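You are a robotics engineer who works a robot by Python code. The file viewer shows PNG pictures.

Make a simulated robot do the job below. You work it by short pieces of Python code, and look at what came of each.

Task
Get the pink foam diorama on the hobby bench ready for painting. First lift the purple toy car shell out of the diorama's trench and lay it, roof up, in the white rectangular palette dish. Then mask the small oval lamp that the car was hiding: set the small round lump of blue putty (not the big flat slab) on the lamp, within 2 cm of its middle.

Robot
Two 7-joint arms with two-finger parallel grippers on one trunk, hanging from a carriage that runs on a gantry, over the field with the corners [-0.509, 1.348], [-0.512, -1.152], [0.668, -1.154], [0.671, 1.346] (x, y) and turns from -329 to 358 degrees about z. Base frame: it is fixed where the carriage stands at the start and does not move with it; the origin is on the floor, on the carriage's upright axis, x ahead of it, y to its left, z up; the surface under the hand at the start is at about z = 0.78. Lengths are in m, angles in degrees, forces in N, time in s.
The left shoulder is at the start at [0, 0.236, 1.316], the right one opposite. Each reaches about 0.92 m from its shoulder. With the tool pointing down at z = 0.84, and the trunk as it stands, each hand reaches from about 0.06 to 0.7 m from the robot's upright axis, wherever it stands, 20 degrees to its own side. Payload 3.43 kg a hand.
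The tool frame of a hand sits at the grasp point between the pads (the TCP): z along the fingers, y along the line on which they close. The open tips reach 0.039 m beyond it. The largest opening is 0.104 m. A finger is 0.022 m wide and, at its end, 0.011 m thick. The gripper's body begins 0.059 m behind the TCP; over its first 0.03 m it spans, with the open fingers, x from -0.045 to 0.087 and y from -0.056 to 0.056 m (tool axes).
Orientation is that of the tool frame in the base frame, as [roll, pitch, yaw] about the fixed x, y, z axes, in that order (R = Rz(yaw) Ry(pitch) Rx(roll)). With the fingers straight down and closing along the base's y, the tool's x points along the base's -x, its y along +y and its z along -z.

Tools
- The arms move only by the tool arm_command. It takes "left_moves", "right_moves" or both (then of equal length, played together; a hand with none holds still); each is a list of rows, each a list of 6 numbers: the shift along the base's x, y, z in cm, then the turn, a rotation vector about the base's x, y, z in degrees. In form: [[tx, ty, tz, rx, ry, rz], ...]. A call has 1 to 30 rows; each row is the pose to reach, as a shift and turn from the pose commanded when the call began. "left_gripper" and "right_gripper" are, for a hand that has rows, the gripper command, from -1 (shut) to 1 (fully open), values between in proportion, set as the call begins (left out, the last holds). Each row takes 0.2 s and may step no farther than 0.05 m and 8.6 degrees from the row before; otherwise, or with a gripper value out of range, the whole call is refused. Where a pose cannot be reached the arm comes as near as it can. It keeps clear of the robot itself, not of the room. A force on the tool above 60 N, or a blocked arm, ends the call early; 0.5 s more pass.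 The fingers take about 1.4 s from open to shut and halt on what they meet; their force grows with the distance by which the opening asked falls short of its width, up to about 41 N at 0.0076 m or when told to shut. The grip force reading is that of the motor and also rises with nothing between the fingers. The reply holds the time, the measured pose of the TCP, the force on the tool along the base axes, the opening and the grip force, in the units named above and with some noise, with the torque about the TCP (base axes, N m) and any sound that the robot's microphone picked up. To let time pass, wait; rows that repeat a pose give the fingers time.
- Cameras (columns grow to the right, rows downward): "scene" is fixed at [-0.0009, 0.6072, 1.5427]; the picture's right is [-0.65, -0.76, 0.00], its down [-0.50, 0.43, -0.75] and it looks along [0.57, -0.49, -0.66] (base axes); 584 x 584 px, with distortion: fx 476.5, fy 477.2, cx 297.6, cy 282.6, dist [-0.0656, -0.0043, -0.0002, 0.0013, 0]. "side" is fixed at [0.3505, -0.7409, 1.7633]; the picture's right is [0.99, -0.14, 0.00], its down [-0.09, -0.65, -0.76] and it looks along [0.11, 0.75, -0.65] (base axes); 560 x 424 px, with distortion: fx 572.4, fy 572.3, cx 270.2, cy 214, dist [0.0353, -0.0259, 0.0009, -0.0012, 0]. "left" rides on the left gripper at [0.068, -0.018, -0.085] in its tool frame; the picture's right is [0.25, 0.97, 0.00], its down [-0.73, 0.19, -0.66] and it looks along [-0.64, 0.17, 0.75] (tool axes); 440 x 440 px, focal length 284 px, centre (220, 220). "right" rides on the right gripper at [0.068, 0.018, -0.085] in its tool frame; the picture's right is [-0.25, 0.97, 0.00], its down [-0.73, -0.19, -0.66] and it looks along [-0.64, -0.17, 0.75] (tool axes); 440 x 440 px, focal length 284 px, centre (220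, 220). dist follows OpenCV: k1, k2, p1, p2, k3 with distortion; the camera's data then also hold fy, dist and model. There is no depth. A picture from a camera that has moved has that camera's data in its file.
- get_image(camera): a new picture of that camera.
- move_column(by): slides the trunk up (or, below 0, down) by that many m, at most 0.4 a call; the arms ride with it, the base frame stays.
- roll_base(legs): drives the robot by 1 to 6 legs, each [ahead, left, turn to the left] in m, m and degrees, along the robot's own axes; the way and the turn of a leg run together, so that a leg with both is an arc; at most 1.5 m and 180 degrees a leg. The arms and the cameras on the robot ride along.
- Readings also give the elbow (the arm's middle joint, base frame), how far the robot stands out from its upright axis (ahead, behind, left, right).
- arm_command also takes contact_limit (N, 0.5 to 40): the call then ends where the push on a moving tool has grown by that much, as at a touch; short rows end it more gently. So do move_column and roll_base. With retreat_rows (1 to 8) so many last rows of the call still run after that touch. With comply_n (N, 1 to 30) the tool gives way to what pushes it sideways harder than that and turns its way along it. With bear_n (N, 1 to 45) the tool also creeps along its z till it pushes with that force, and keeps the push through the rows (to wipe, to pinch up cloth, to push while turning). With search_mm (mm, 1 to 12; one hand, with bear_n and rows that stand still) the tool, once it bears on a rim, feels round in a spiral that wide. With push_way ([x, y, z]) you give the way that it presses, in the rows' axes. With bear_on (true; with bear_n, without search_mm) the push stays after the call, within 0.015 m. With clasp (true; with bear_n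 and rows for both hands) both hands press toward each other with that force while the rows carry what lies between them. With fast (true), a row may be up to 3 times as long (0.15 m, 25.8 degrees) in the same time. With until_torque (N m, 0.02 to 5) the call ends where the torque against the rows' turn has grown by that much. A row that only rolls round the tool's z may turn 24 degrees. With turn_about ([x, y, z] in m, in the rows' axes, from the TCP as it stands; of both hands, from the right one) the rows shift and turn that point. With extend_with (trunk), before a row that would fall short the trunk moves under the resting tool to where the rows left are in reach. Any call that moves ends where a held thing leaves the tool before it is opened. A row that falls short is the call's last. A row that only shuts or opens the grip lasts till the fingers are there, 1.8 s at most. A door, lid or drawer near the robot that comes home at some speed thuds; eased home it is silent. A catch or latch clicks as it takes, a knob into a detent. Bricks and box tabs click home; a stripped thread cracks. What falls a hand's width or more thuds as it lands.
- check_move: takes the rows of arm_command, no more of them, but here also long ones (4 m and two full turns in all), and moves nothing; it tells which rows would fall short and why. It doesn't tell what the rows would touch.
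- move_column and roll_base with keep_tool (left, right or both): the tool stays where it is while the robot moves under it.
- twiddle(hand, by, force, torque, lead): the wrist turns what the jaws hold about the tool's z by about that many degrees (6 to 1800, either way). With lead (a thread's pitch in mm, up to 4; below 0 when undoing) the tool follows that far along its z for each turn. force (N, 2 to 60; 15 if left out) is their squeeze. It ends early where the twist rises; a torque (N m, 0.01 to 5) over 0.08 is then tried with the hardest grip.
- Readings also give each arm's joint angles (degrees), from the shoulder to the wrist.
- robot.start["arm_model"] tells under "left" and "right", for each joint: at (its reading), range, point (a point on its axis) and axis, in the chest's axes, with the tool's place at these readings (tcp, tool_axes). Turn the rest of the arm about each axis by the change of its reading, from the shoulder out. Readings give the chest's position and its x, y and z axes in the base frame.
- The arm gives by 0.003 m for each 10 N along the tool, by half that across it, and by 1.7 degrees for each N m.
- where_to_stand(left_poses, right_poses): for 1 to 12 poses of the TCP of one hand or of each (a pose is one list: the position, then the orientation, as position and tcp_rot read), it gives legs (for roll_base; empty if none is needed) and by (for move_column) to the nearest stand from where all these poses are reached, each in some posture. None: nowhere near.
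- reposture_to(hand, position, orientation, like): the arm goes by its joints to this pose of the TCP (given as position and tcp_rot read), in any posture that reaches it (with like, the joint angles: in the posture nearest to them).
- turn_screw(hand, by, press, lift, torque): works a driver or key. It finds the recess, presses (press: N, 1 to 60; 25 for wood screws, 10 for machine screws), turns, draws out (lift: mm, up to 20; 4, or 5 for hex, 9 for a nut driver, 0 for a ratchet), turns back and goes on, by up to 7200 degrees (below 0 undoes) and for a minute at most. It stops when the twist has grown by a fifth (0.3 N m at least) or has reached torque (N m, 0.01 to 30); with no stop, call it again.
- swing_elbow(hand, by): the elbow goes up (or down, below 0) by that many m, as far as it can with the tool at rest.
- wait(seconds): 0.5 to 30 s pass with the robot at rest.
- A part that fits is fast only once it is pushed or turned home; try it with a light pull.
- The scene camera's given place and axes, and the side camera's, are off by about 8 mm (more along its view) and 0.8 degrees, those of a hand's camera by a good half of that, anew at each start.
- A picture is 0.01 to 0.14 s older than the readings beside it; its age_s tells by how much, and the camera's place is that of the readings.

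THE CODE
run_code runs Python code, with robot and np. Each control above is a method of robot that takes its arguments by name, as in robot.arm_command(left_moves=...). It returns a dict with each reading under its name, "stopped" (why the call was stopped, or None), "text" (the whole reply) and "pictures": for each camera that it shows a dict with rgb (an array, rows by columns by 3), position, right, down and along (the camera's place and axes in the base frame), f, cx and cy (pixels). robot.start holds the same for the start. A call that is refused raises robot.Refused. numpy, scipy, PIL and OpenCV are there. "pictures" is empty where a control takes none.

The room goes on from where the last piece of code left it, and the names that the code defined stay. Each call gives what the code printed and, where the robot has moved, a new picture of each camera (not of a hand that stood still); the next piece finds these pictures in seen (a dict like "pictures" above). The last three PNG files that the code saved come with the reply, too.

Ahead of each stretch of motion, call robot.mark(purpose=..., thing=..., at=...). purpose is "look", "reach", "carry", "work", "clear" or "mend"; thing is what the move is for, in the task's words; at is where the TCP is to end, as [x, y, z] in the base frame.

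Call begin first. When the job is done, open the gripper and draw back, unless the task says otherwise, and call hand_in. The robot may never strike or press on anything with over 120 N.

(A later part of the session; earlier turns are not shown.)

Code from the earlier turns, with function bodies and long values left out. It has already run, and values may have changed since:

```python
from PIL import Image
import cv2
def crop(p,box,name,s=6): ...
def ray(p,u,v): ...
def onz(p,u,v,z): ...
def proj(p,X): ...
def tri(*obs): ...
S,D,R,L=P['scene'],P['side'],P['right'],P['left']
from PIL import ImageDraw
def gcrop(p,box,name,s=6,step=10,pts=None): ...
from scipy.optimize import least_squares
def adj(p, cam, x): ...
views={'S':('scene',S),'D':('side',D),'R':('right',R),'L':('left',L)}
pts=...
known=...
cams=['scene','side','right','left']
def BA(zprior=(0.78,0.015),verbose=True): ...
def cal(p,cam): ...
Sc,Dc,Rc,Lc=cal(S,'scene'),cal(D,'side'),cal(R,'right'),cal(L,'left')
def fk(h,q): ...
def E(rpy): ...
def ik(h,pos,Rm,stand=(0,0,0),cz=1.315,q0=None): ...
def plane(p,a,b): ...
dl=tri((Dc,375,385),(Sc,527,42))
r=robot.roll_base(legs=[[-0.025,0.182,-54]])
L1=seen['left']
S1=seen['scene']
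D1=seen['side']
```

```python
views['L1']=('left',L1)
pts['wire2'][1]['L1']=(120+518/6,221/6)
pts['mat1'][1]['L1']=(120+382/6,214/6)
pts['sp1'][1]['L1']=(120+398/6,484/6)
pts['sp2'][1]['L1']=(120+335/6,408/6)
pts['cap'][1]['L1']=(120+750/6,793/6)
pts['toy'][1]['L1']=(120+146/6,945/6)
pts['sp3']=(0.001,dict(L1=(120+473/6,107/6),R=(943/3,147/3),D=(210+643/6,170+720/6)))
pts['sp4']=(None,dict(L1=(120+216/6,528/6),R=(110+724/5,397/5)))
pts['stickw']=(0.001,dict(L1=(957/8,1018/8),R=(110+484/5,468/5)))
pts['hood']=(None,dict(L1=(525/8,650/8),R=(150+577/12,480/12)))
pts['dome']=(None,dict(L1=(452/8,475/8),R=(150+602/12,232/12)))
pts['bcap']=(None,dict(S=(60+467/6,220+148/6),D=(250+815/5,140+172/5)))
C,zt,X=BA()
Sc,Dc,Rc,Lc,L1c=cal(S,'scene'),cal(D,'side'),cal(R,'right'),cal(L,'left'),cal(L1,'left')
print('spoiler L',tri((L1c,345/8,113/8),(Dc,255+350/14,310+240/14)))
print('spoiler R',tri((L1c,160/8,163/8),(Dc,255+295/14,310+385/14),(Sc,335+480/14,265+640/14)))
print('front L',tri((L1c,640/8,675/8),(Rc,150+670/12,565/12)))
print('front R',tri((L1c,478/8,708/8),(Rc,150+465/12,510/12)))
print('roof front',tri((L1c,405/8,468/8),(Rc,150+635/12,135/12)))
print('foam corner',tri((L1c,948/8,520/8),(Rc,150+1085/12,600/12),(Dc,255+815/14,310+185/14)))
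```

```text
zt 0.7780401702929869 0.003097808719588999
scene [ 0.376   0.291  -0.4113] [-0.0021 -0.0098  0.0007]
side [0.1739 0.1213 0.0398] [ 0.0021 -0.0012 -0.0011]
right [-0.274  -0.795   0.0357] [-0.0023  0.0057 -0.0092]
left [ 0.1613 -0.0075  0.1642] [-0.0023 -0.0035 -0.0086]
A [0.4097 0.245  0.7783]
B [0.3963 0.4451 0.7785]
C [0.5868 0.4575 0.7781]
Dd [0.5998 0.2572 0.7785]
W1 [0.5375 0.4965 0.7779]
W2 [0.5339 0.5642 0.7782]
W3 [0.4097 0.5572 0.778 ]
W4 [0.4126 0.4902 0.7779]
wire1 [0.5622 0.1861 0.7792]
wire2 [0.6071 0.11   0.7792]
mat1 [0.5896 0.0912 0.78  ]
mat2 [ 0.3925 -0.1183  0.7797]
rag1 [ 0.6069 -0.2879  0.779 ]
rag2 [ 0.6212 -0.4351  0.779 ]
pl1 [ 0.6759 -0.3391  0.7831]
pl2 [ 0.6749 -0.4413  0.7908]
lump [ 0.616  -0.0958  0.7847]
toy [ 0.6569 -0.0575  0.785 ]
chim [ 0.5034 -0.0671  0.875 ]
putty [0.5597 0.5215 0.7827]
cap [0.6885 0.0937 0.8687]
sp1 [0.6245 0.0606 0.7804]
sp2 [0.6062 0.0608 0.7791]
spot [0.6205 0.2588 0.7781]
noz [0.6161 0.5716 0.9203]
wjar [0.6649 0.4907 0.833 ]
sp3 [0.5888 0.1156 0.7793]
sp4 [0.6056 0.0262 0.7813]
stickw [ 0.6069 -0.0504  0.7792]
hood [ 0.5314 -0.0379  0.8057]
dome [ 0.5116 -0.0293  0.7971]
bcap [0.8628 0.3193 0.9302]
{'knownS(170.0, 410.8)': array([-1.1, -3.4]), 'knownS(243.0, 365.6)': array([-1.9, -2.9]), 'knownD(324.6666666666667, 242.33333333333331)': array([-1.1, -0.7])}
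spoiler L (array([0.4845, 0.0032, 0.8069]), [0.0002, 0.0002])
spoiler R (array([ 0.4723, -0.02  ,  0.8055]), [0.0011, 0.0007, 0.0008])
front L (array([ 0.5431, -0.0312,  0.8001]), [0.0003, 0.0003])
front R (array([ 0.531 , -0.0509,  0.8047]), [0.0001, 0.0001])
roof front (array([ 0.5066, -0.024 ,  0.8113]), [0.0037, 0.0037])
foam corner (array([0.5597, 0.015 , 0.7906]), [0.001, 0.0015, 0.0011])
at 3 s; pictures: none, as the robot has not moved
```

```python
from scipy.interpolate import CubicSpline
from scipy.spatial.transform import Slerp
last=r
def pose():
    return np.array(last['left_position'],float),E(last['left_tcp_rot'])
def rows_to(way,rot=None,vmax=0.04,wmax=7.0,nmin=2,rot_span=(0,1),start=None):
    p0,R0=pose() if start is None else start
    W=np.vstack([p0]+[np.array(w,float) for w in way])
    if len(W)>2:   # rounded corners (Chaikin)
        for _ in range(4):
            Q=[W[0]]
            for i in range(len(W)-1):
                if i>0:Q.append(.75*W[i]+.25*W[i+1])
                if i<len(W)-2:Q.append(.25*W[i]+.75*W[i+1])
            W=np.array(Q+[W[-1]])
    s=np.r_[0,np.cumsum(np.linalg.norm(np.diff(W,axis=0),axis=1))]
    rv=np.zeros(3) if rot is None else np.degrees((rot*R0.inv()).as_rotvec())
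    for n in range(nmin,31):
        t=np.arange(1,n+1)/n; u=0.55*t+0.45*(3*t**2-2*t**3)
        Pp=np.array([np.interp(u*s[-1],s,W[:,k]) for k in range(3)]).T
        a=np.clip((u-rot_span[0])/(rot_span[1]-rot_span[0]),0,1)
        rows=np.c_[(Pp-p0)*100,a[:,None]*rv]
        d=np.diff(np.vstack([np.zeros(6),rows]),axis=0)
        if np.linalg.norm(d[:,:3],axis=1).max()<=vmax*100 and np.linalg.norm(d[:,3:],axis=1).max()<=wmax:break
    return rows.round(3).tolist()
def gcmd(w):return float(np.clip(w/0.104*2-1,-1,1))
def show(r):
    print({k:r.get(k) for k in('t','stopped','left_position','left_tcp_rot','left_force','left_moment','left_finger_gap','left_finger_force','left_joint angles','chest position')})
    print([l for l in r['text'].split('\n') if not l.startswith(('left_','right_','t:','chest','stands','robot x','trunk'))])
def go(rows,**k):
    global last
    last=robot.arm_command(left_moves=rows,**k);show(last);return last
rows=rows_to([[0.53,0.0,0.99],[0.505,-0.021,0.925]],E([180,0,151]))
print(len(rows),robot.check_move(left_moves=rows)['text'])
robot.mark(purpose="reach",thing="purple toy car shell",at=[0.505,-0.021,0.84])
go(rows,left_gripper=gcmd(0.044));
```

```text
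8 every row is in reach
{'t': 4.9, 'stopped': None, 'left_position': [0.503, -0.0227, 0.926], 'left_tcp_rot': [-179.9, 0.1, 151.1], 'left_force': [0.0, 0.3, -0.8], 'left_moment': [0.02, 0.01, 0.03], 'left_finger_gap': 0.0443, 'left_finger_force': 0.1, 'left_joint angles': [2.6, -27.4, 58.6, 78.3, 125.4, 140.9, 149.2], 'chest position': [0.0618, 0.1702, 1.3112]}
["left joints allow a turn about the tool's z of: [330.0, -30.0]"]
at 5 s; pictures: scene, left, side
```

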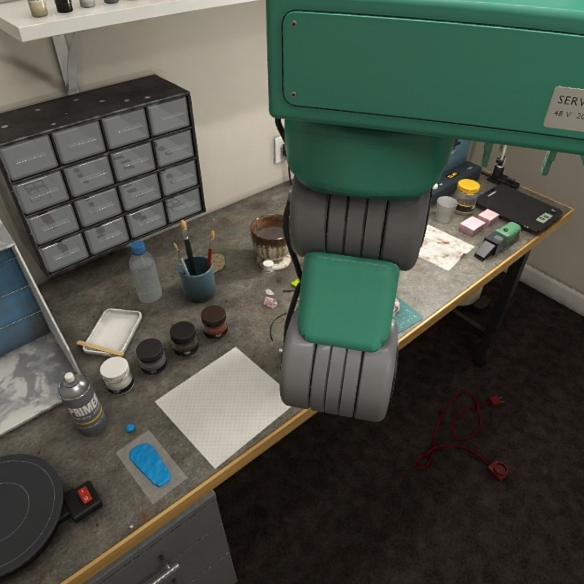

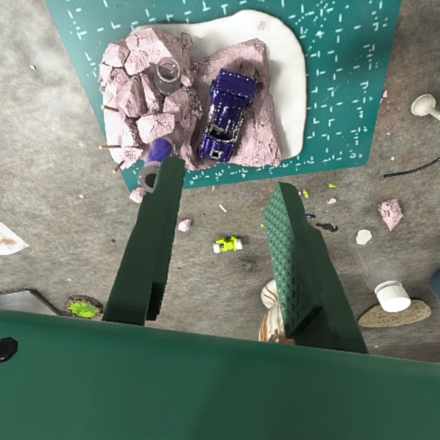

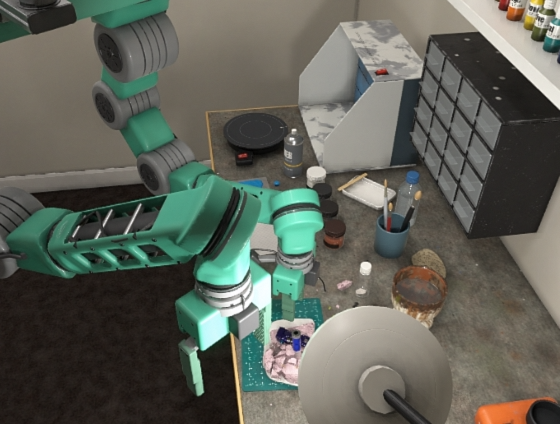

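```python
L2=seen['left'];D2=seen['side']
gcrop(L2,(150,20,300,200),'a.png',7,10)
gcrop(L2,(80,100,440,320),'b.png',4,20)
gcrop(D2,(255,260,335,380),'c.png',9,10)
```

```text
at 5 s; pictures: a.png, b.png, c.png
```

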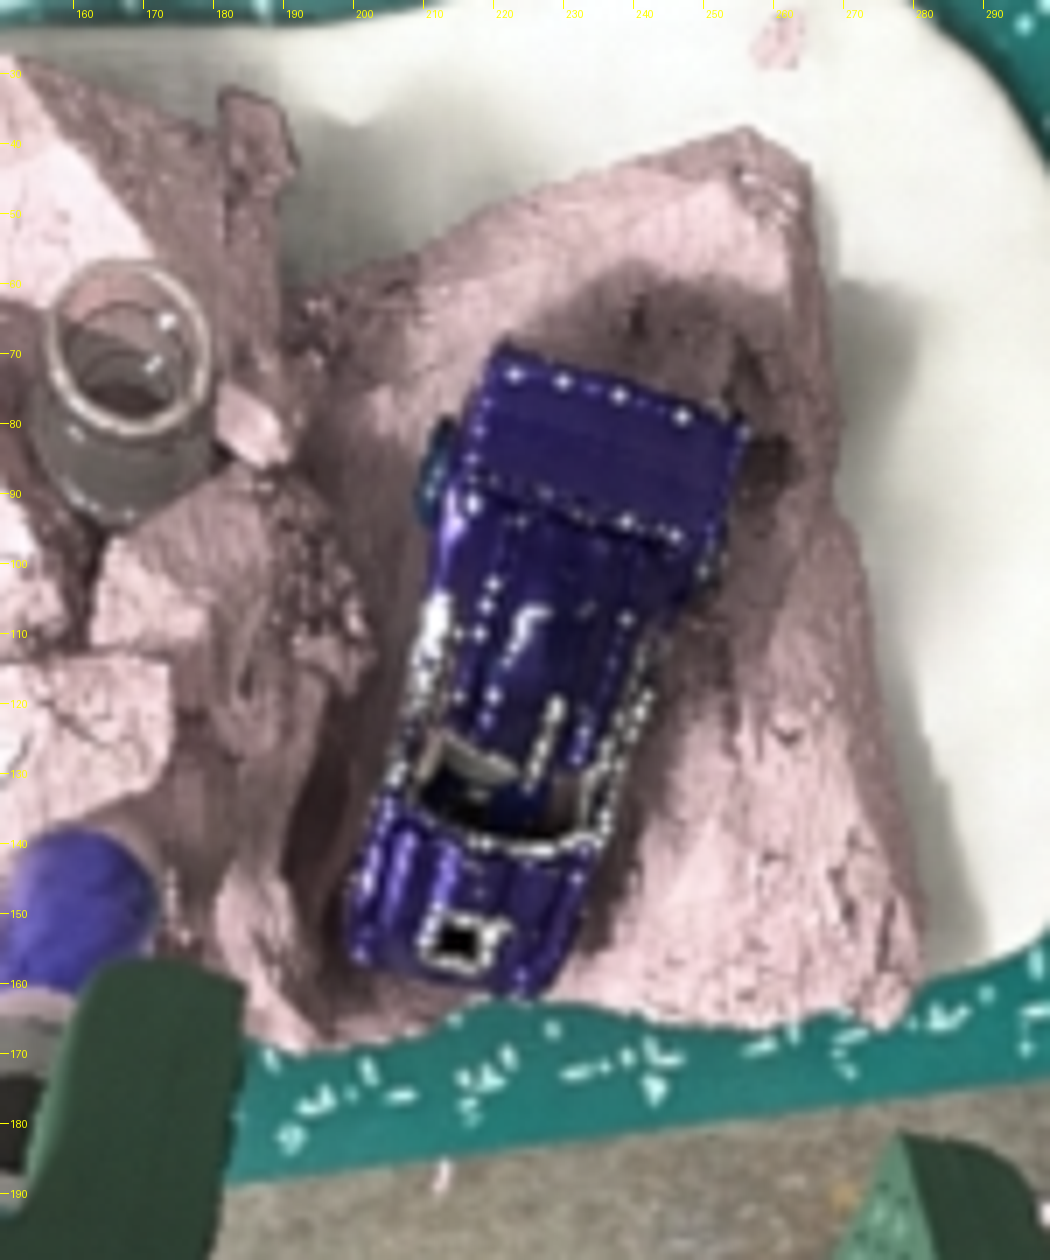

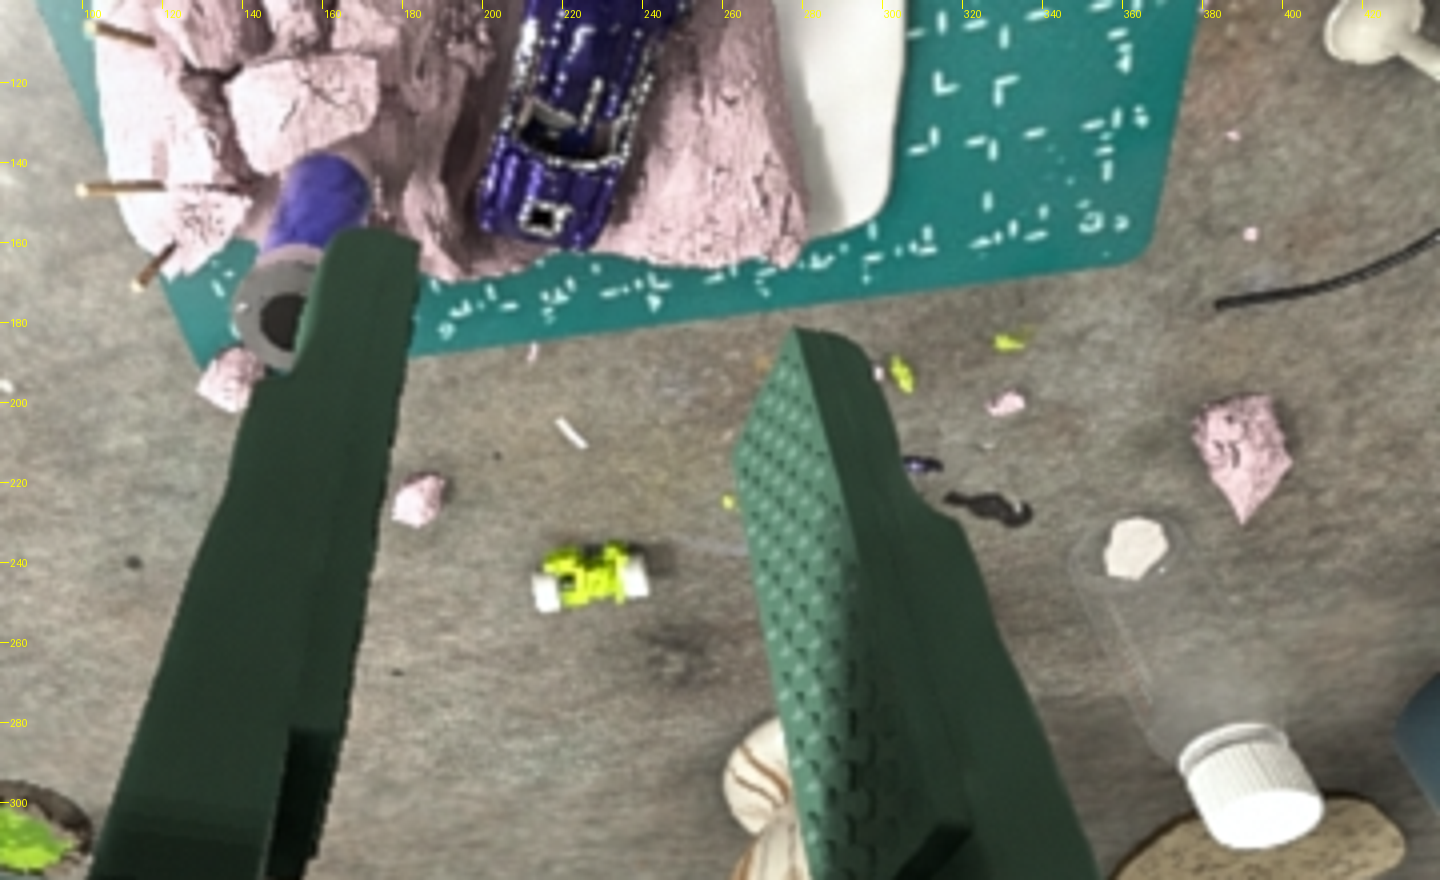

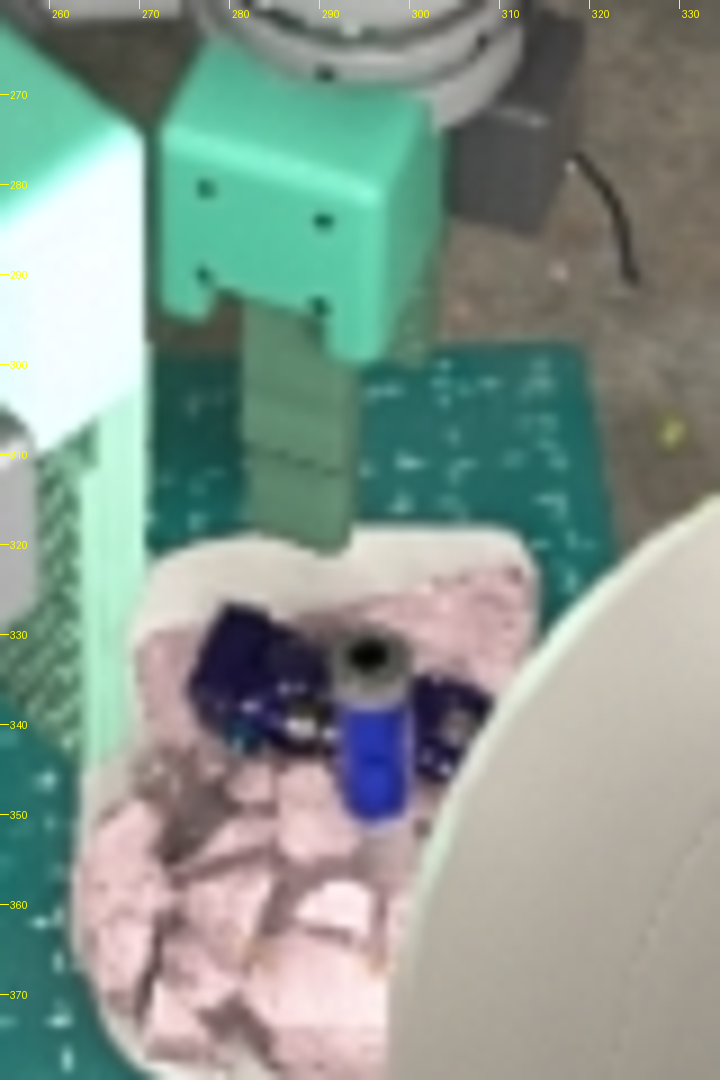

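```python
views['L2']=('left',L2);views['D2']=('side',D2)
def a7(x,y):return(150+x/7,20+y/7)
def b4(x,y):return(80+x/4,100+y/4)
pts.pop('dome',None)
for n,uv in dict(wire2=b4(1215,304),mat1=b4(1150,261),sp1=b4(1006,404),sp2=b4(1010,343),toy=b4(590,577),sp3=b4(1251,234),stickw=b4(571,433),hood=a7(458,940),lump=b4(419,500),cap=b4(1260,818)).items():pts[n][1]['L2']=uv
pts['spL']=(None,dict(L1=(345/8,113/8),D=(255+350/14,310+240/14),L2=a7(750,422)))
pts['spR']=(None,dict(L1=(160/8,163/8),D=(255+295/14,310+385/14),L2=a7(500,343)))
pts['fcorner']=(None,dict(L1=(948/8,520/8),R=(150+1085/12,600/12),L2=a7(905,1015)))
pts['dark']=(0,dict(L2=b4(133,563),R=(398/3,375/3),S=(240+644/5,180+393/5)))
p2,R2=pose()
pL,RL=np.array(robot.start['left_position']),E(robot.start['left_tcp_rot'])
known=known[:3]+[('L2',a7(245,990),p2+R2.apply([.010,-.0222,.039]),2.5),('L2',a7(900,1133),p2+R2.apply([.010,.0222,.039]),2.5),
 ('L',(502/4,20+458/4),pL+RL.apply([.010,-.052,.039]),2.5),('L',(1310/4,20+648/4),pL+RL.apply([.010,.052,.039]),2.5),
 ('D2',(255+300/9,260+548/9),p2+R2.apply([0,-.033,.039]),1.0)]
C,zt,X=BA()
Sc,Dc,Rc,Lc,L1c,L2c=[cal(p,c) for p,c in((S,'scene'),(D,'side'),(R,'right'),(L,'left'),(L1,'left'),(L2,'left'))]
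def T(X_):return R2.inv().apply(np.array(X_)-p2)
for n,o in dict(frontL=[(L1c,640/8,675/8),(L2c,*a7(545,990)),(Rc,150+670/12,565/12)],frontR=[(L1c,478/8,708/8),(L2c,*a7(350,965)),(Rc,150+465/12,510/12)],
  wsL=[(L1c,540/8,520/8),(L2c,*a7(606,832))],wsR=[(L1c,405/8,550/8),(L2c,*a7(402,805))],
  roofR=[(L1c,365/8,478/8),(L2c,*a7(435,735))],
  rockcorner=[(L1c,138/8,600/8),(L2c,*a7(170,770)),(Rc,150+272/12,165/12)],
  rocksmall=[(L1c,95/8,318/8),(L2c,*a7(255,430))],
  ledge=[(L1c,305/8,470/8),(L2c,*a7(355,685))],
  crack=[(L1c,778/8,575/8),(L2c,*a7(850,895))]).items():
    x,e=tri(*o);print(n,x,e,'tool',T(x))
for n in('spL','spR','hood','chim'):print(n,X[n],T(X[n]))
```

```text
zt 0.7777460233551131 0.0018044549139363177
scene [ 0.2089  0.3811 -0.5285] [-0.0019 -0.01    0.0084]
side [ 0.0692 -0.0301  0.2822] [ 0.0037 -0.0022  0.007 ]
right [-0.0884 -0.7965  0.0911] [-0.0022  0.0022 -0.0062]
left [0.118  0.072  0.2142] [-0.0052 -0.0077 -0.007 ]
A [0.4074 0.2442 0.7782]
B [0.3943 0.4422 0.7782]
C [0.5831 0.4546 0.7777]
Dd [0.5967 0.2558 0.7782]
W1 [0.5342 0.4933 0.7776]
W2 [0.5306 0.5603 0.7779]
W3 [0.4076 0.5534 0.7776]
W4 [0.4104 0.4869 0.7776]
wire1 [0.5592 0.1855 0.7786]
wire2 [0.6038 0.1097 0.7787]
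mat1 [0.5864 0.0919 0.7803]
mat2 [ 0.3905 -0.1163  0.7795]
rag1 [ 0.6031 -0.2838  0.7787]
rag2 [ 0.6171 -0.4293  0.7787]
pl1 [ 0.6714 -0.3347  0.7824]
pl2 [ 0.6701 -0.4353  0.7904]
lump [ 0.6127 -0.0938  0.7831]
toy [ 0.6533 -0.0561  0.7832]
chim [ 0.5012 -0.0655  0.8738]
putty [0.5565 0.5181 0.7819]
cap [0.6855 0.0932 0.8653]
sp1 [0.6211 0.0609 0.78  ]
sp2 [0.6029 0.0616 0.779 ]
spot [0.6172 0.2574 0.7778]
noz [0.613  0.5679 0.918 ]
wjar [0.6613 0.4876 0.8312]
sp3 [0.5858 0.1153 0.779 ]
sp4 [0.6025 0.0269 0.7807]
stickw [ 0.6036 -0.0489  0.7789]
hood [ 0.5289 -0.0367  0.8042]
bcap [0.8583 0.3176 0.9269]
spL [0.4821 0.0047 0.806 ]
spR [ 0.4696 -0.0172  0.8055]
fcorner [0.5584 0.0142 0.79  ]
dark [ 0.6198 -0.1838  0.7777]
{'mat1:L2': array([-1.,  0.]), 'cap:D': array([0.5, 1. ]), 'spR:L1': array([ 0.6, -1. ]), 'spR:D': array([-0.4, -1. ]), 'fcorner:L1': array([-0.6,  2.3]), 'fcorner:L2': array([ 0.9, -1.9]), 'knownS(170.0, 410.8)': array([-3.9, -3.5]), 'knownS(243.0, 365.6)': array([-3.6, -3.5]), 'knownD(324.6666666666667, 242.33333333333331)': array([ 0.1, -1.1]), 'knownL2(185.0, 161.42857142857142)': array([ 2.6, -6.3]), 'knownL2(278.57142857142856, 181.85714285714286)': array([-4.7, -7. ]), 'knownL(125.5, 134.5)': array([3.6, 7.2]), 'knownL(327.5, 182.0)': array([5.2, 6.2]), 'knownD2(288.3333333333333, 320.8888888888889)': array([-0.8,  2.5])}
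frontL [ 0.5404 -0.0295  0.7994] [0.0007, 0.0007, 0.0003] tool [-0.0358  0.0123  0.1266]
frontR [ 0.5286 -0.0494  0.8042] [0.0002, 0.0001, 0.0001] tool [-0.0351 -0.0108  0.1219]
wsL [ 0.5208 -0.0184  0.8049] [0.0015, 0.0015] tool [-0.0133  0.0126  0.1211]
wsR [ 0.5114 -0.038   0.804 ] [0.0003, 0.0003] tool [-0.0145 -0.0091  0.122 ]
roofR [ 0.5038 -0.0322  0.8064] [0.0002, 0.0002] tool [-0.0051 -0.0077  0.1196]
rockcorner [ 0.4939 -0.0561  0.8258] [0.0019, 0.0007, 0.0013] tool [-0.008  -0.0335  0.1003]
rocksmall [ 0.4713 -0.0415  0.8048] [0.0002, 0.0002] tool [ 0.0189 -0.0316  0.1212]
ledge [ 0.4976 -0.0392  0.8036] [0.0003, 0.0003] tool [-0.003  -0.0168  0.1224]
crack [0.5421 0.0029 0.8001] [0.0072, 0.0072] tool [-0.0216  0.0415  0.1259]
spL [0.4821 0.0047 0.806 ] [0.0317 0.0141 0.1199]
spR [ 0.4696 -0.0172  0.8055] [ 0.0321 -0.0111  0.1205]
hood [ 0.5289 -0.0367  0.8042] [-0.0292  0.0005  0.1218]
chim [ 0.5012 -0.0655  0.8738] [-0.019  -0.0383  0.0523]
at 5 s; pictures: none, as the robot has not moved
```

```python
gcrop(D1,(305,120,405,240),'a.png',9,10)
gcrop(L,(90,110,400,360),'b.png',4,20)
gcrop(L2,(90,140,400,370),'c.png',4,20)
```

```text
at 5 s; pictures: a.png, b.png, c.png
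```

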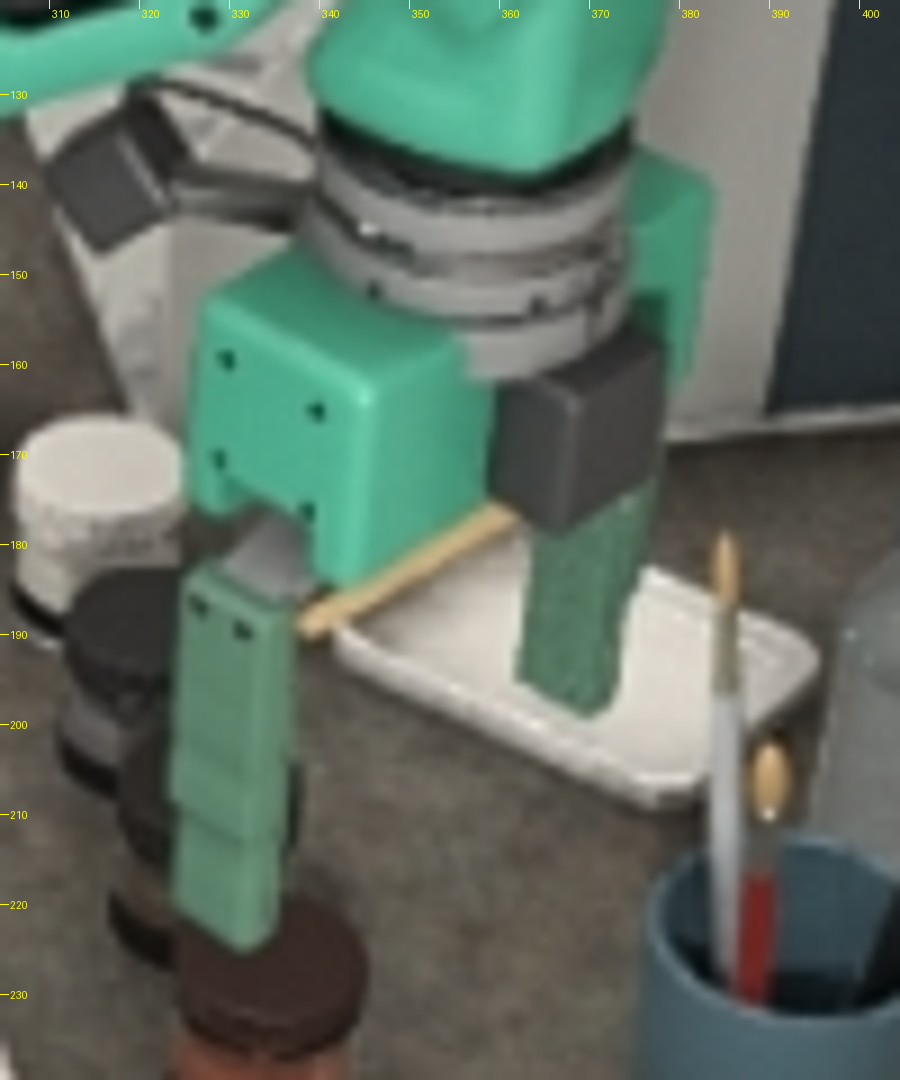

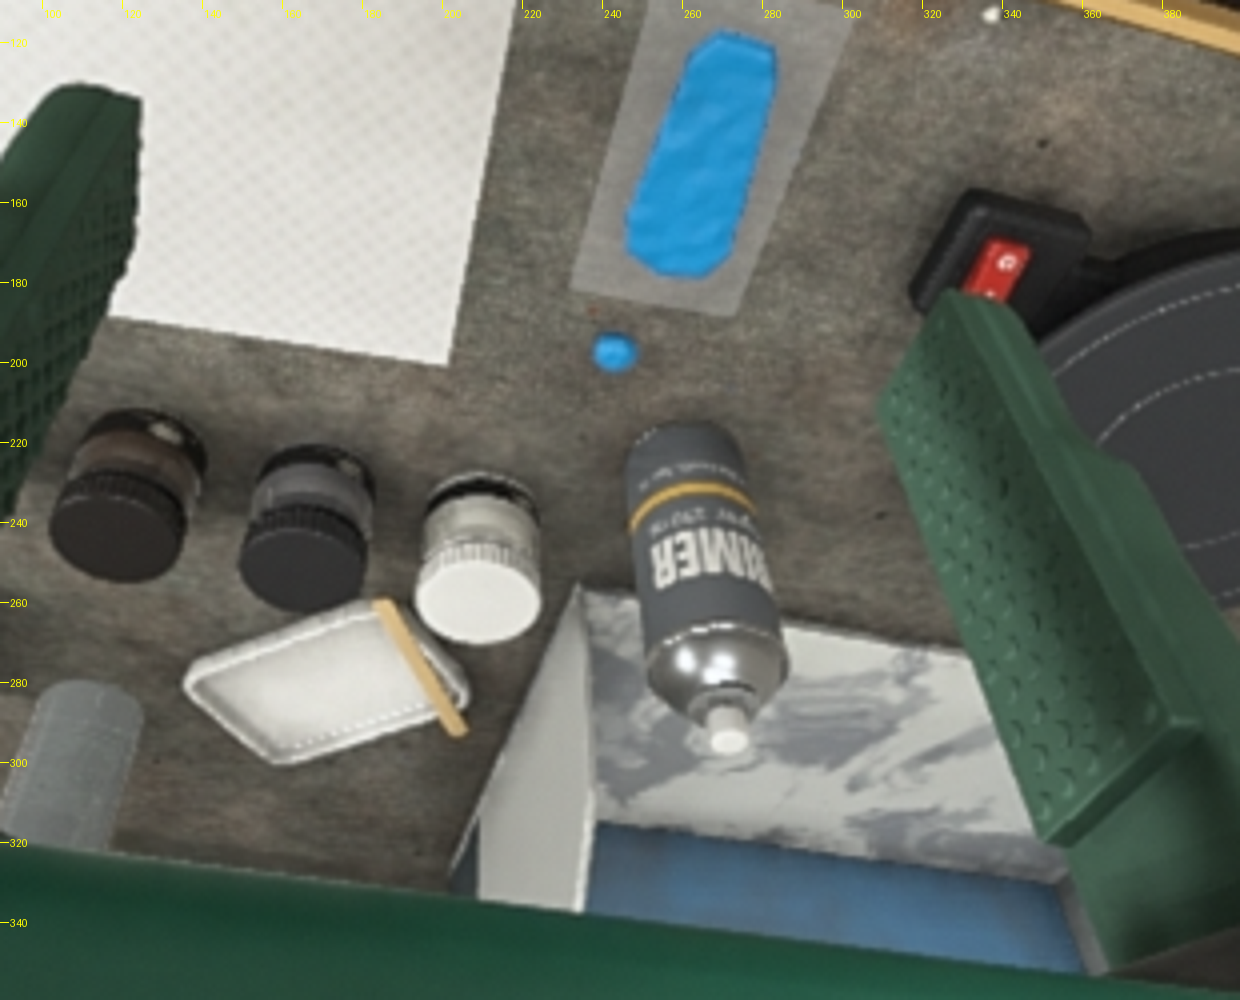

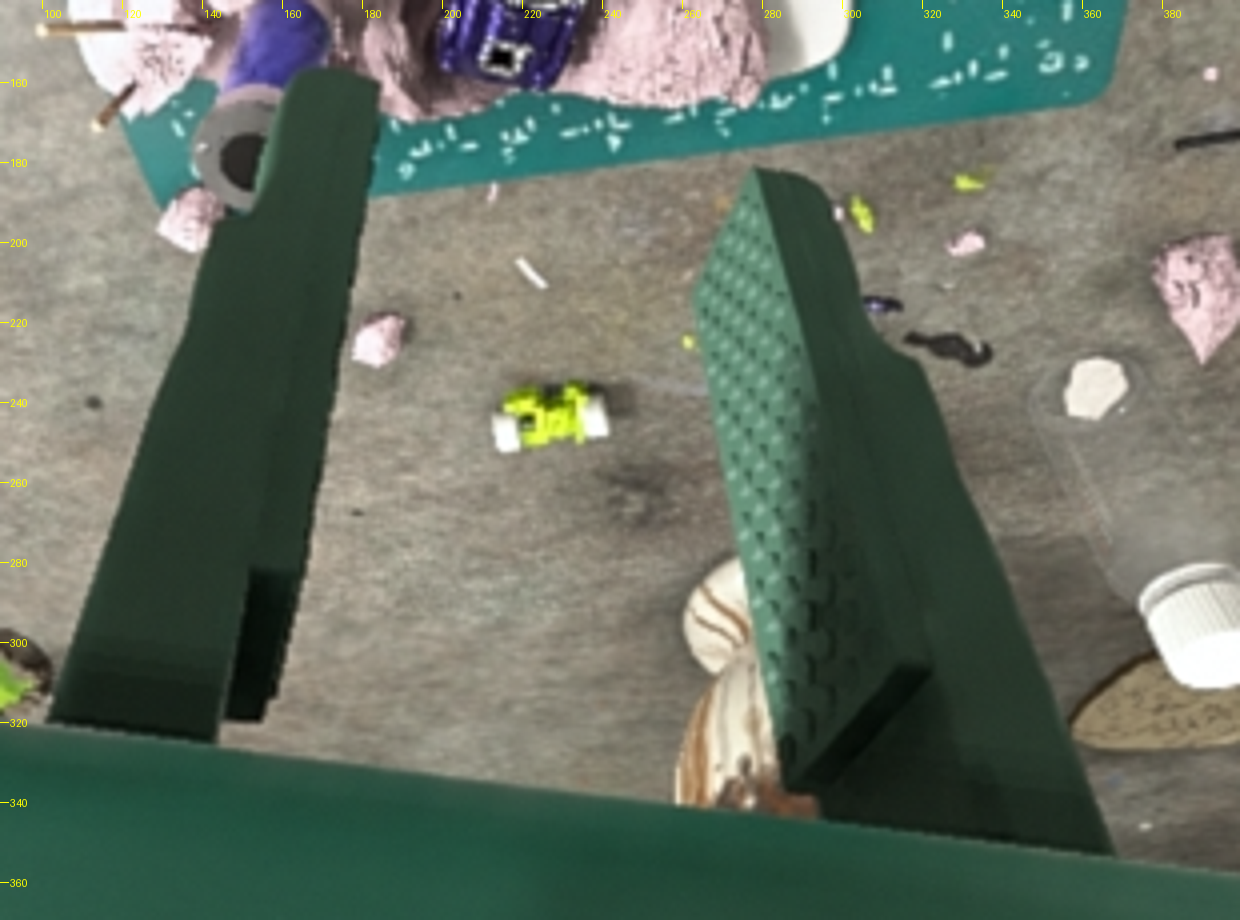

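```python
pR,RR=np.array(robot.start['right_position']),E(robot.start['right_tcp_rot'])
p1,R1=np.array(r['left_position']),E(r['left_tcp_rot'])
views['D1']=('side',D1)
TP={'w':(0.011,0.0007),'Lp':(0.05,0.02),'zo':(0.039,0.001),'z44':(0.03,0.02),'th':(0.010,0.001),'a':(0.012,0.005),'b':(0.056,0.003),'c1':(-0.09,0.02),'c2':(-0.07,0.02)}
def cb(x,y):return(90+x/4,110+y/4)
def cc(x,y):return(90+x/4,140+y/4)
tobs=[] # view, uv, pose, fn, sigma
def pad(v,uv,ps,g,zk,sx,sy,base=False,s=1.2):
    tobs.append((v,uv,ps,lambda t:[sx*t['w'],sy*g/2,t[zk]-(t['Lp'] if base else 0)],s))
for uv,sx,sy,b in[((142,99),1,-1,0),((133,250),-1,-1,0),((948,292),1,1,0),((878,405),-1,1,0),((1170,720),1,1,1),((1046,842),-1,1,1)]:pad('L',cb(*uv),(pL,RL),0.1039,'zo',sx,sy,b)
for uv,sx,sy,b in[((379,85),1,-1,0),((302,570),1,-1,1),((263,720),-1,-1,1),((755,168),1,1,0),((692,292),-1,1,0),((897,665),1,1,1),((787,790),-1,1,1)]:pad('L2',cc(*uv),(p2,R2),0.0443,'z44',sx,sy,b)
pad('D1',(305+517/9,120+680/9),(p1,R1),0.1039,'zo',1,1,0,0.8);pad('D1',(305+590/9,120+718/9),(p1,R1),0.1039,'zo',-1,1,0,0.8)
tobs.append(('D1',(305+215/9,120+935/9),(p1,R1),lambda t:[0,-.052-t['th'],t['zo']-.001],0.8))
tobs.append(('D',(210+688/6,170+434/6),(pR,RR),lambda t:[0,-.052-t['th'],t['zo']-.001],0.8))
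tobs.append(('D2',(255+300/9,260+548/9),(p2,R2),lambda t:[0,-.022-t['th'],t['z44']-.001],0.8))
for v,ps,o,s,l in[('D',(pR,RR),(290,120),7,[(220,367),(329,358),(213,457),(319,448)]),('D1',(p1,R1),(305,120),9,[(227,358),(317,411),(219,460),(307,511)]),('D2',(p2,R2),(255,260),9,[(206,188),(324,221),(204,276),(319,306)])]:
    for (x,y),sx,ck in zip(l,(1,-1,1,-1),('c1','c1','c2','c2')):
        tobs.append((v,(o[0]+x/s,o[1]+y/s),ps,(lambda sx,ck:lambda t:[sx*t['a'],-t['b'],t[ck]])(sx,ck),0.8))
pts.pop('fcorner',None)
def BA2(verbose=True):
    names=list(pts);tk=list(TP);hv=[k for k,(cn,p) in views.items() if cn in('left','right')]
    X0=np.array([tri(*[(cal(views[k][1],views[k][0]),*uv) for k,uv in pts[n][1].items()])[0] for n in names])
    n1=25+len(tk);n2=n1+6*len(hv)
    def res(x,ret=False):
        c={n:x[6*i:6*i+6] for i,n in enumerate(cams)};zt=x[24];t=dict(zip(tk,x[25:n1]));hn=dict(zip(hv,x[n1:n2].reshape(-1,6)));X=x[n2:].reshape(-1,3)
        V0={k:adj(p,cn,c[cn]) for k,(cn,p) in views.items()}
        V={k:(adj(v,None,hn[k]) if k in hn else v) for k,v in V0.items()}
        r=[];rep={}
        for n,Xi in zip(names,X):
            dz,ob=pts[n]
            for k,uv in ob.items():
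                e=proj(V[k],Xi)-uv; r+=list(e/0.6); rep[n+':'+k]=e
            if dz is not None:r.append((Xi[2]-zt-dz)/0.001)
        for i,(k,uv,(pp,Rr),fn,s) in enumerate(tobs):
            e=proj(V0[k],pp+Rr.apply(fn(t)))-uv;r+=list(e/s);rep['tool%d'%i+k]=e
        for n in cams:
            f=1 if n in('scene','side') else 0.75
            r+=list(c[n][:3]/(np.radians(0.55)*f));r+=list(c[n][3:]/(np.array([.006,.006,.010])*f))
        for k in hv:r+=list(hn[k][:3]/np.radians(0.12))+list(hn[k][3:]/0.0008)
        for k in tk:r.append((t[k]-TP[k][0])/TP[k][1])
        r.append((zt-0.78)/0.015)
        if ret:return c,zt,dict(zip(names,X)),rep,t,V
        return np.array(r)
    s=least_squares(res,np.r_[np.concatenate([C[n] for n in cams]),0.778,[TP[k][0] for k in tk],np.zeros(6*len(hv)),X0.ravel()],loss='soft_l1',f_scale=2,x_scale=0.01,max_nfev=25)
    c,zt,X,rep,t,V=res(s.x,True)
    if verbose:
        cov=np.linalg.inv(s.jac.T@s.jac)
        print('zt',zt,np.sqrt(cov[24,24]),{k:round(float(v),4) for k,v in t.items()})
        for n in cams:print(n,np.degrees(c[n][:3]),c[n][3:])
        print({k:v.round(1).tolist() for k,v in rep.items() if np.abs(v).max()>1.0})
    return c,zt,X,t,V
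C,zt,X,tp,V=BA2()
for n,o in dict(frontL=[('L1',640/8,675/8),('L2',*a7(545,990)),('R',150+670/12,565/12)],frontR=[('L1',478/8,708/8),('L2',*a7(350,965)),('R',150+465/12,510/12)],
  wsL=[('L1',540/8,520/8),('L2',*a7(606,832))],wsR=[('L1',405/8,550/8),('L2',*a7(402,805))],
  roofR=[('L1',365/8,478/8),('L2',*a7(435,735))],
  rockcorner=[('L1',138/8,600/8),('L2',*a7(170,770)),('R',150+272/12,165/12)],
  rocksmall=[('L1',95/8,318/8),('L2',*a7(255,430))],
  ledge=[('L1',305/8,470/8),('L2',*a7(355,685))]).items():
    x,e=tri(*[(V[k],u,v) for k,u,v in o]);print(n,x,e,'tool',T(x))
for n in('spL','spR','hood','chim','putty'):print(n,X[n],T(X[n]))
```

```text
zt 0.7800758109301459 0.001724311408149326 {'w': 0.0103, 'Lp': 0.068, 'zo': 0.0394, 'z44': 0.0272, 'th': 0.01, 'a': 0.0119, 'b': 0.0556, 'c1': -0.1013, 'c2': -0.0767}
scene [ 0.4065  0.0299 -0.4765] [ 0.0022 -0.0075  0.0033]
side [ 0.2259 -0.133   0.0117] [ 0.005  -0.0024  0.0047]
right [-0.0974 -0.4526  0.0084] [-0.0013  0.0045 -0.0095]
left [0.332  0.7589 0.0991] [-0.0061 -0.0042 -0.0096]
{'tool0L': [4.1, 0.6], 'tool1L': [3.9, -0.2], 'tool2L': [1.5, -0.4], 'tool3L': [1.2, 0.5], 'tool4L': [3.8, -0.6], 'tool5L': [2.3, -1.0], 'tool8L2': [0.1, 1.3], 'tool9L2': [-3.9, 0.1], 'tool10L2': [-2.9, 0.9], 'tool11L2': [-4.3, -1.1], 'tool12L2': [-3.8, -0.2], 'tool15D1': [-0.9, -1.3]}
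frontL [ 0.5417 -0.0276  0.8009] [0.0004, 0.0001, 0.0005] tool [-0.036   0.0146  0.1251]
frontR [ 0.5299 -0.0477  0.8055] [0.0006, 0.0009, 0.0004] tool [-0.0354 -0.0087  0.1206]
wsL [ 0.5221 -0.0169  0.806 ] [0.001, 0.001] tool [-0.0137  0.0145  0.12  ]
wsR [ 0.5128 -0.0367  0.8048] [0.0008, 0.0008] tool [-0.0151 -0.0073  0.1212]
roofR [ 0.5051 -0.031   0.8073] [0.0007, 0.0007] tool [-0.0056 -0.006   0.1187]
rockcorner [ 0.4951 -0.0548  0.8271] [0.0018, 0.0005, 0.0019] tool [-0.0084 -0.0317  0.099 ]
rocksmall [ 0.4724 -0.0409  0.805 ] [0.0003, 0.0003] tool [ 0.0182 -0.0305  0.121 ]
ledge [ 0.4989 -0.0381  0.8042] [0.0009, 0.0009] tool [-0.0036 -0.0153  0.1218]
spL [0.4829 0.006  0.8076] [0.0317 0.0156 0.1184]
spR [ 0.4705 -0.0162  0.8068] [ 0.0318 -0.0098  0.1191]
hood [ 0.5301 -0.035   0.8057] [-0.0295  0.0025  0.1203]
chim [ 0.502  -0.0637  0.876 ] [-0.0188 -0.0363  0.0501]
putty [0.5551 0.5219 0.7854] [0.2178 0.5022 0.1393]
at 5 s; pictures: none, as the robot has not moved
```

```python
from scipy.ndimage import gaussian_filter,map_coordinates
def projN(p,Xs):
    Y=Xs-p['position'];c=np.stack([Y@p['right'],Y@p['down'],Y@p['along']],-1)
    x,y=c[...,0]/c[...,2],c[...,1]/c[...,2]
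    if 'dist' in p:
        k1,k2,q1,q2,k3=p['dist'];r2=x*x+y*y;f=1+k1*r2+k2*r2**2
        x,y=x*f+2*q1*x*y+q2*(r2+2*x*x),y*f+q1*(r2+2*y*y)+2*q2*x*y
    return p['cx']+p['f']*x,p['cy']+p.get('fy',p['f'])*y
def samp(p,Xs,img=None):
    u,v=projN(p,Xs);img=p['rgb'].astype(float) if img is None else img
    if img.ndim==2:return map_coordinates(img,[v-.5,u-.5],order=1,cval=np.nan)
    return np.stack([map_coordinates(img[...,k],[v-.5,u-.5],order=3) for k in range(3)],-1)
gx=np.arange(0.055,-0.055,-0.0005);gy=np.arange(-0.05,0.05,0.0005)
GX,GY=np.meshgrid(gx,gy,indexing='ij')
Rz=E([180,0,151])
def grid(z):
    W=p2+Rz.apply(np.c_[GX.ravel(),GY.ravel(),np.zeros(GX.size)]);W[:,2]=z;return W.reshape(GX.shape+(3,))
def ncc(a,b,s=4):
    m=np.isnan(a)|np.isnan(b);a=np.nan_to_num(a);b=np.nan_to_num(b)
    ma,mb=gaussian_filter(a,s),gaussian_filter(b,s)
    c=(gaussian_filter(a*b,s)-ma*mb)/np.sqrt((gaussian_filter(a*a,s)-ma**2+2e-4)*(gaussian_filter(b*b,s)-mb**2+2e-4))
    c[gaussian_filter(m*1.,s)>.05]=np.nan;return c
G={k:np.log(V[k]['rgb'].astype(float).mean(2)+15) for k in('L1','L2','R')}
G['L2']=gaussian_filter(G['L2'],0.6)
zs=np.arange(0.780,0.836,0.001);sc=[]
for z in zs:
    g=grid(z);I={k:samp(V[k],g,G[k]) for k in G}
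    c1=ncc(I['L1'],I['L2']);c2=ncc(I['R'],I['L2'])
    sc.append(np.where(np.isnan(c2),np.nan_to_num(c1),0.6*np.nan_to_num(c1)+0.4*np.nan_to_num(c2)))
sc=np.array(sc);H=zs[gaussian_filter(sc,(0.7,1.5,1.5)).argmax(0)];conf=sc.max(0)
try:
    import matplotlib;matplotlib.use('Agg');import matplotlib.pyplot as plt;has=True
except Exception as e:has=False;print(e)
print('rows tool x (mm), cols tool y (mm); height above 0.78 in mm')
js=range(20,181,6)
print('    '+''.join('%4d'%round(gy[j]*1000) for j in js))
for i in range(10,211,8):print('%4d'%round(gx[i]*1000)+''.join(('%4d'%round((H[i,j]-.78)*1000) if conf[i,j]>0.55 else '   .') for j in js))
ims=[np.clip(samp(V[k],grid(0.803)),0,255).astype(np.uint8) for k in('L2','L1','R')]
im=Image.fromarray(np.hstack(ims)).resize((600*3,220*3),Image.BICUBIC);d=ImageDraw.Draw(im)
for k in range(3):
    for y in range(-40,50,10):d.text((k*600+(y+50)*6,2),str(y),fill=(255,255,0));d.line([(k*600+(y+50)*6,12),(k*600+(y+50)*6,22)],fill=(255,255,0))
    for x in range(-50,60,10):d.text((k*600+14,(55-x)*6-5),str(x),fill=(255,255,0));d.line([(k*600,(55-x)*6),(k*600+10,(55-x)*6)],fill=(255,255,0))
im.save('a.png')
hm=cv2.applyColorMap(np.clip((H-.78)/.055*255,0,255).astype(np.uint8),cv2.COLORMAP_TURBO)[...,::-1].copy();hm[conf<0.5]=0
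Image.fromarray(hm).resize((800,880),Image.NEAREST).save('b.png')
```

```text
No module named 'matplotlib'
rows tool x (mm), cols tool y (mm); height above 0.78 in mm
     -40 -37 -34 -31 -28 -25 -22 -19 -16 -13 -10  -7  -4  -1   2   5   8  11  14  17  20  23  26  29  32  35  38
  50   .   .   .   .   .   .   .   .   .   .   .   .   .   .   .   .   .   .   .   .   .   .   .   .   .   .   .
  46   .   .   .   2   .   .   .   .   .   .   .   .   .   .   .   .   .   .   .   .   .   .   .   .   .   .   .
  42   .   .   0   0   4   6  15  20   .   .   .   .   .   .   .   .   .   .   .   .   .   .   .   .   .   .   .
  38   .   .   0   0   3   4   5   6   7   8   .   .   9  10  11   .   .   .   .   .   .   .   .   .   .   .   .
  34   .   .   .   1   4   7   4   0  30   .  25  25   9  10  11  12  30  30  11  11  31   .   .   .   .   .   .
  30   .   .  13  14  14   .  22  25  27  28  28  34  36  36  36   .   .  10  12  24  13  13  21   5   6  14  24
  26   .   .  15  17   .   .  18   .  43  43  53   .   .   .   .   .   .   .   .   .  25  17  38  41   6   8   9
  22   .   .   .  25  27   .   .   .   .   .   .   .   .  34  36  36  36  36   .   .  25  25  27  42   6   5   4
  18   .   .  27  27  26  25  17   .   .   1   1   .   .  23  26   .  14  27   .   .  17  22  27  17   5   5   5
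  14   .   .  28  27  26  26  17  19   .   .  29  28   .   .  40   .  14  14   .   .  20   9  18  17   .   .   6
  10   .  29  29  28  28  25   .   .   .   .   5   .   .  41   .   .   .   .  22  21  20  20  19  18  18  20   6
   6  35  35  37  36  28  30   .   .   .   .   .   .   .   .   .   .   .   .   .   .   9  21  21  19  55  18  20
   2  37  36  37  35   .   .   .   .   .   .   .  25   .   .   .   0   .  24  24   .  19  18  26   7   .  19  17
  -2   .   .  43  43   .   .   .  26  23   .   8   8   .  36  31   1   2  25  24   .  16  15   6   6  20  19  17
  -6   .  42  43  43  32   5   .  24  23  23  23   .   .   .   .   .   .  52  53   .  17  17   5   .  20  19  18
 -10  47  46  45  44  32  36  26  25  24  23   .   .   .  20  20  20   .   .   .   .  17  18  21  21  21  21  19
 -14  47  46  46   .  38  28  26  25  23  24   .   .  26  18  20  21   .   .   .   .  18  18  23  22  22   .   .
 -18  46  47   .   .  30  22  25  24  55   .   .   .  24  25  26  26  27   .   .   .  21  19  23  23  22  21  21
 -22   .   .   .   .   .  32  25  25  54  55   .   .   .   .   .  26   .   .   3   .  19  19  21   .  22  22  21
 -26   .   .   .   .   .  32  26  25  25  24  18   .   .   .   .  26  25   .   .  19  19  20  21  22  22   .   .
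 -30   .   .   .   .   .  31  31  24  25  41  18   .   .  25  26  26  22   .   .  19  20  20   .  22  22  22  21
 -34   .   .   .   .   .  30  30  21  24  25   .   .   .   .   .  26   .   .  19  18  18  19  21  22  21  21  21
 -38   .   .   .   .   .  28  30  31  31  24   .   .  26  26  26  25  24  22  54  18  18  19  20  19  20  20  19
 -42   .   .   .   .   .   .  29  31  29  29  23  23  22  22  23  23   .   .   .  44  44  18  40  39  37  32   .
 -46   .   .   .   .   .   .  26  28  30  22  21  20  21  21  23   .   .   .  39  40   .   .   .   .   .   .   .
 -50   .   .   .   .   .   .   .   .  29   .   .  50   .   .   .   .   .   .  36   .   .   .   .   .   .   3   3
at 5 s; pictures: a.png, b.png
```

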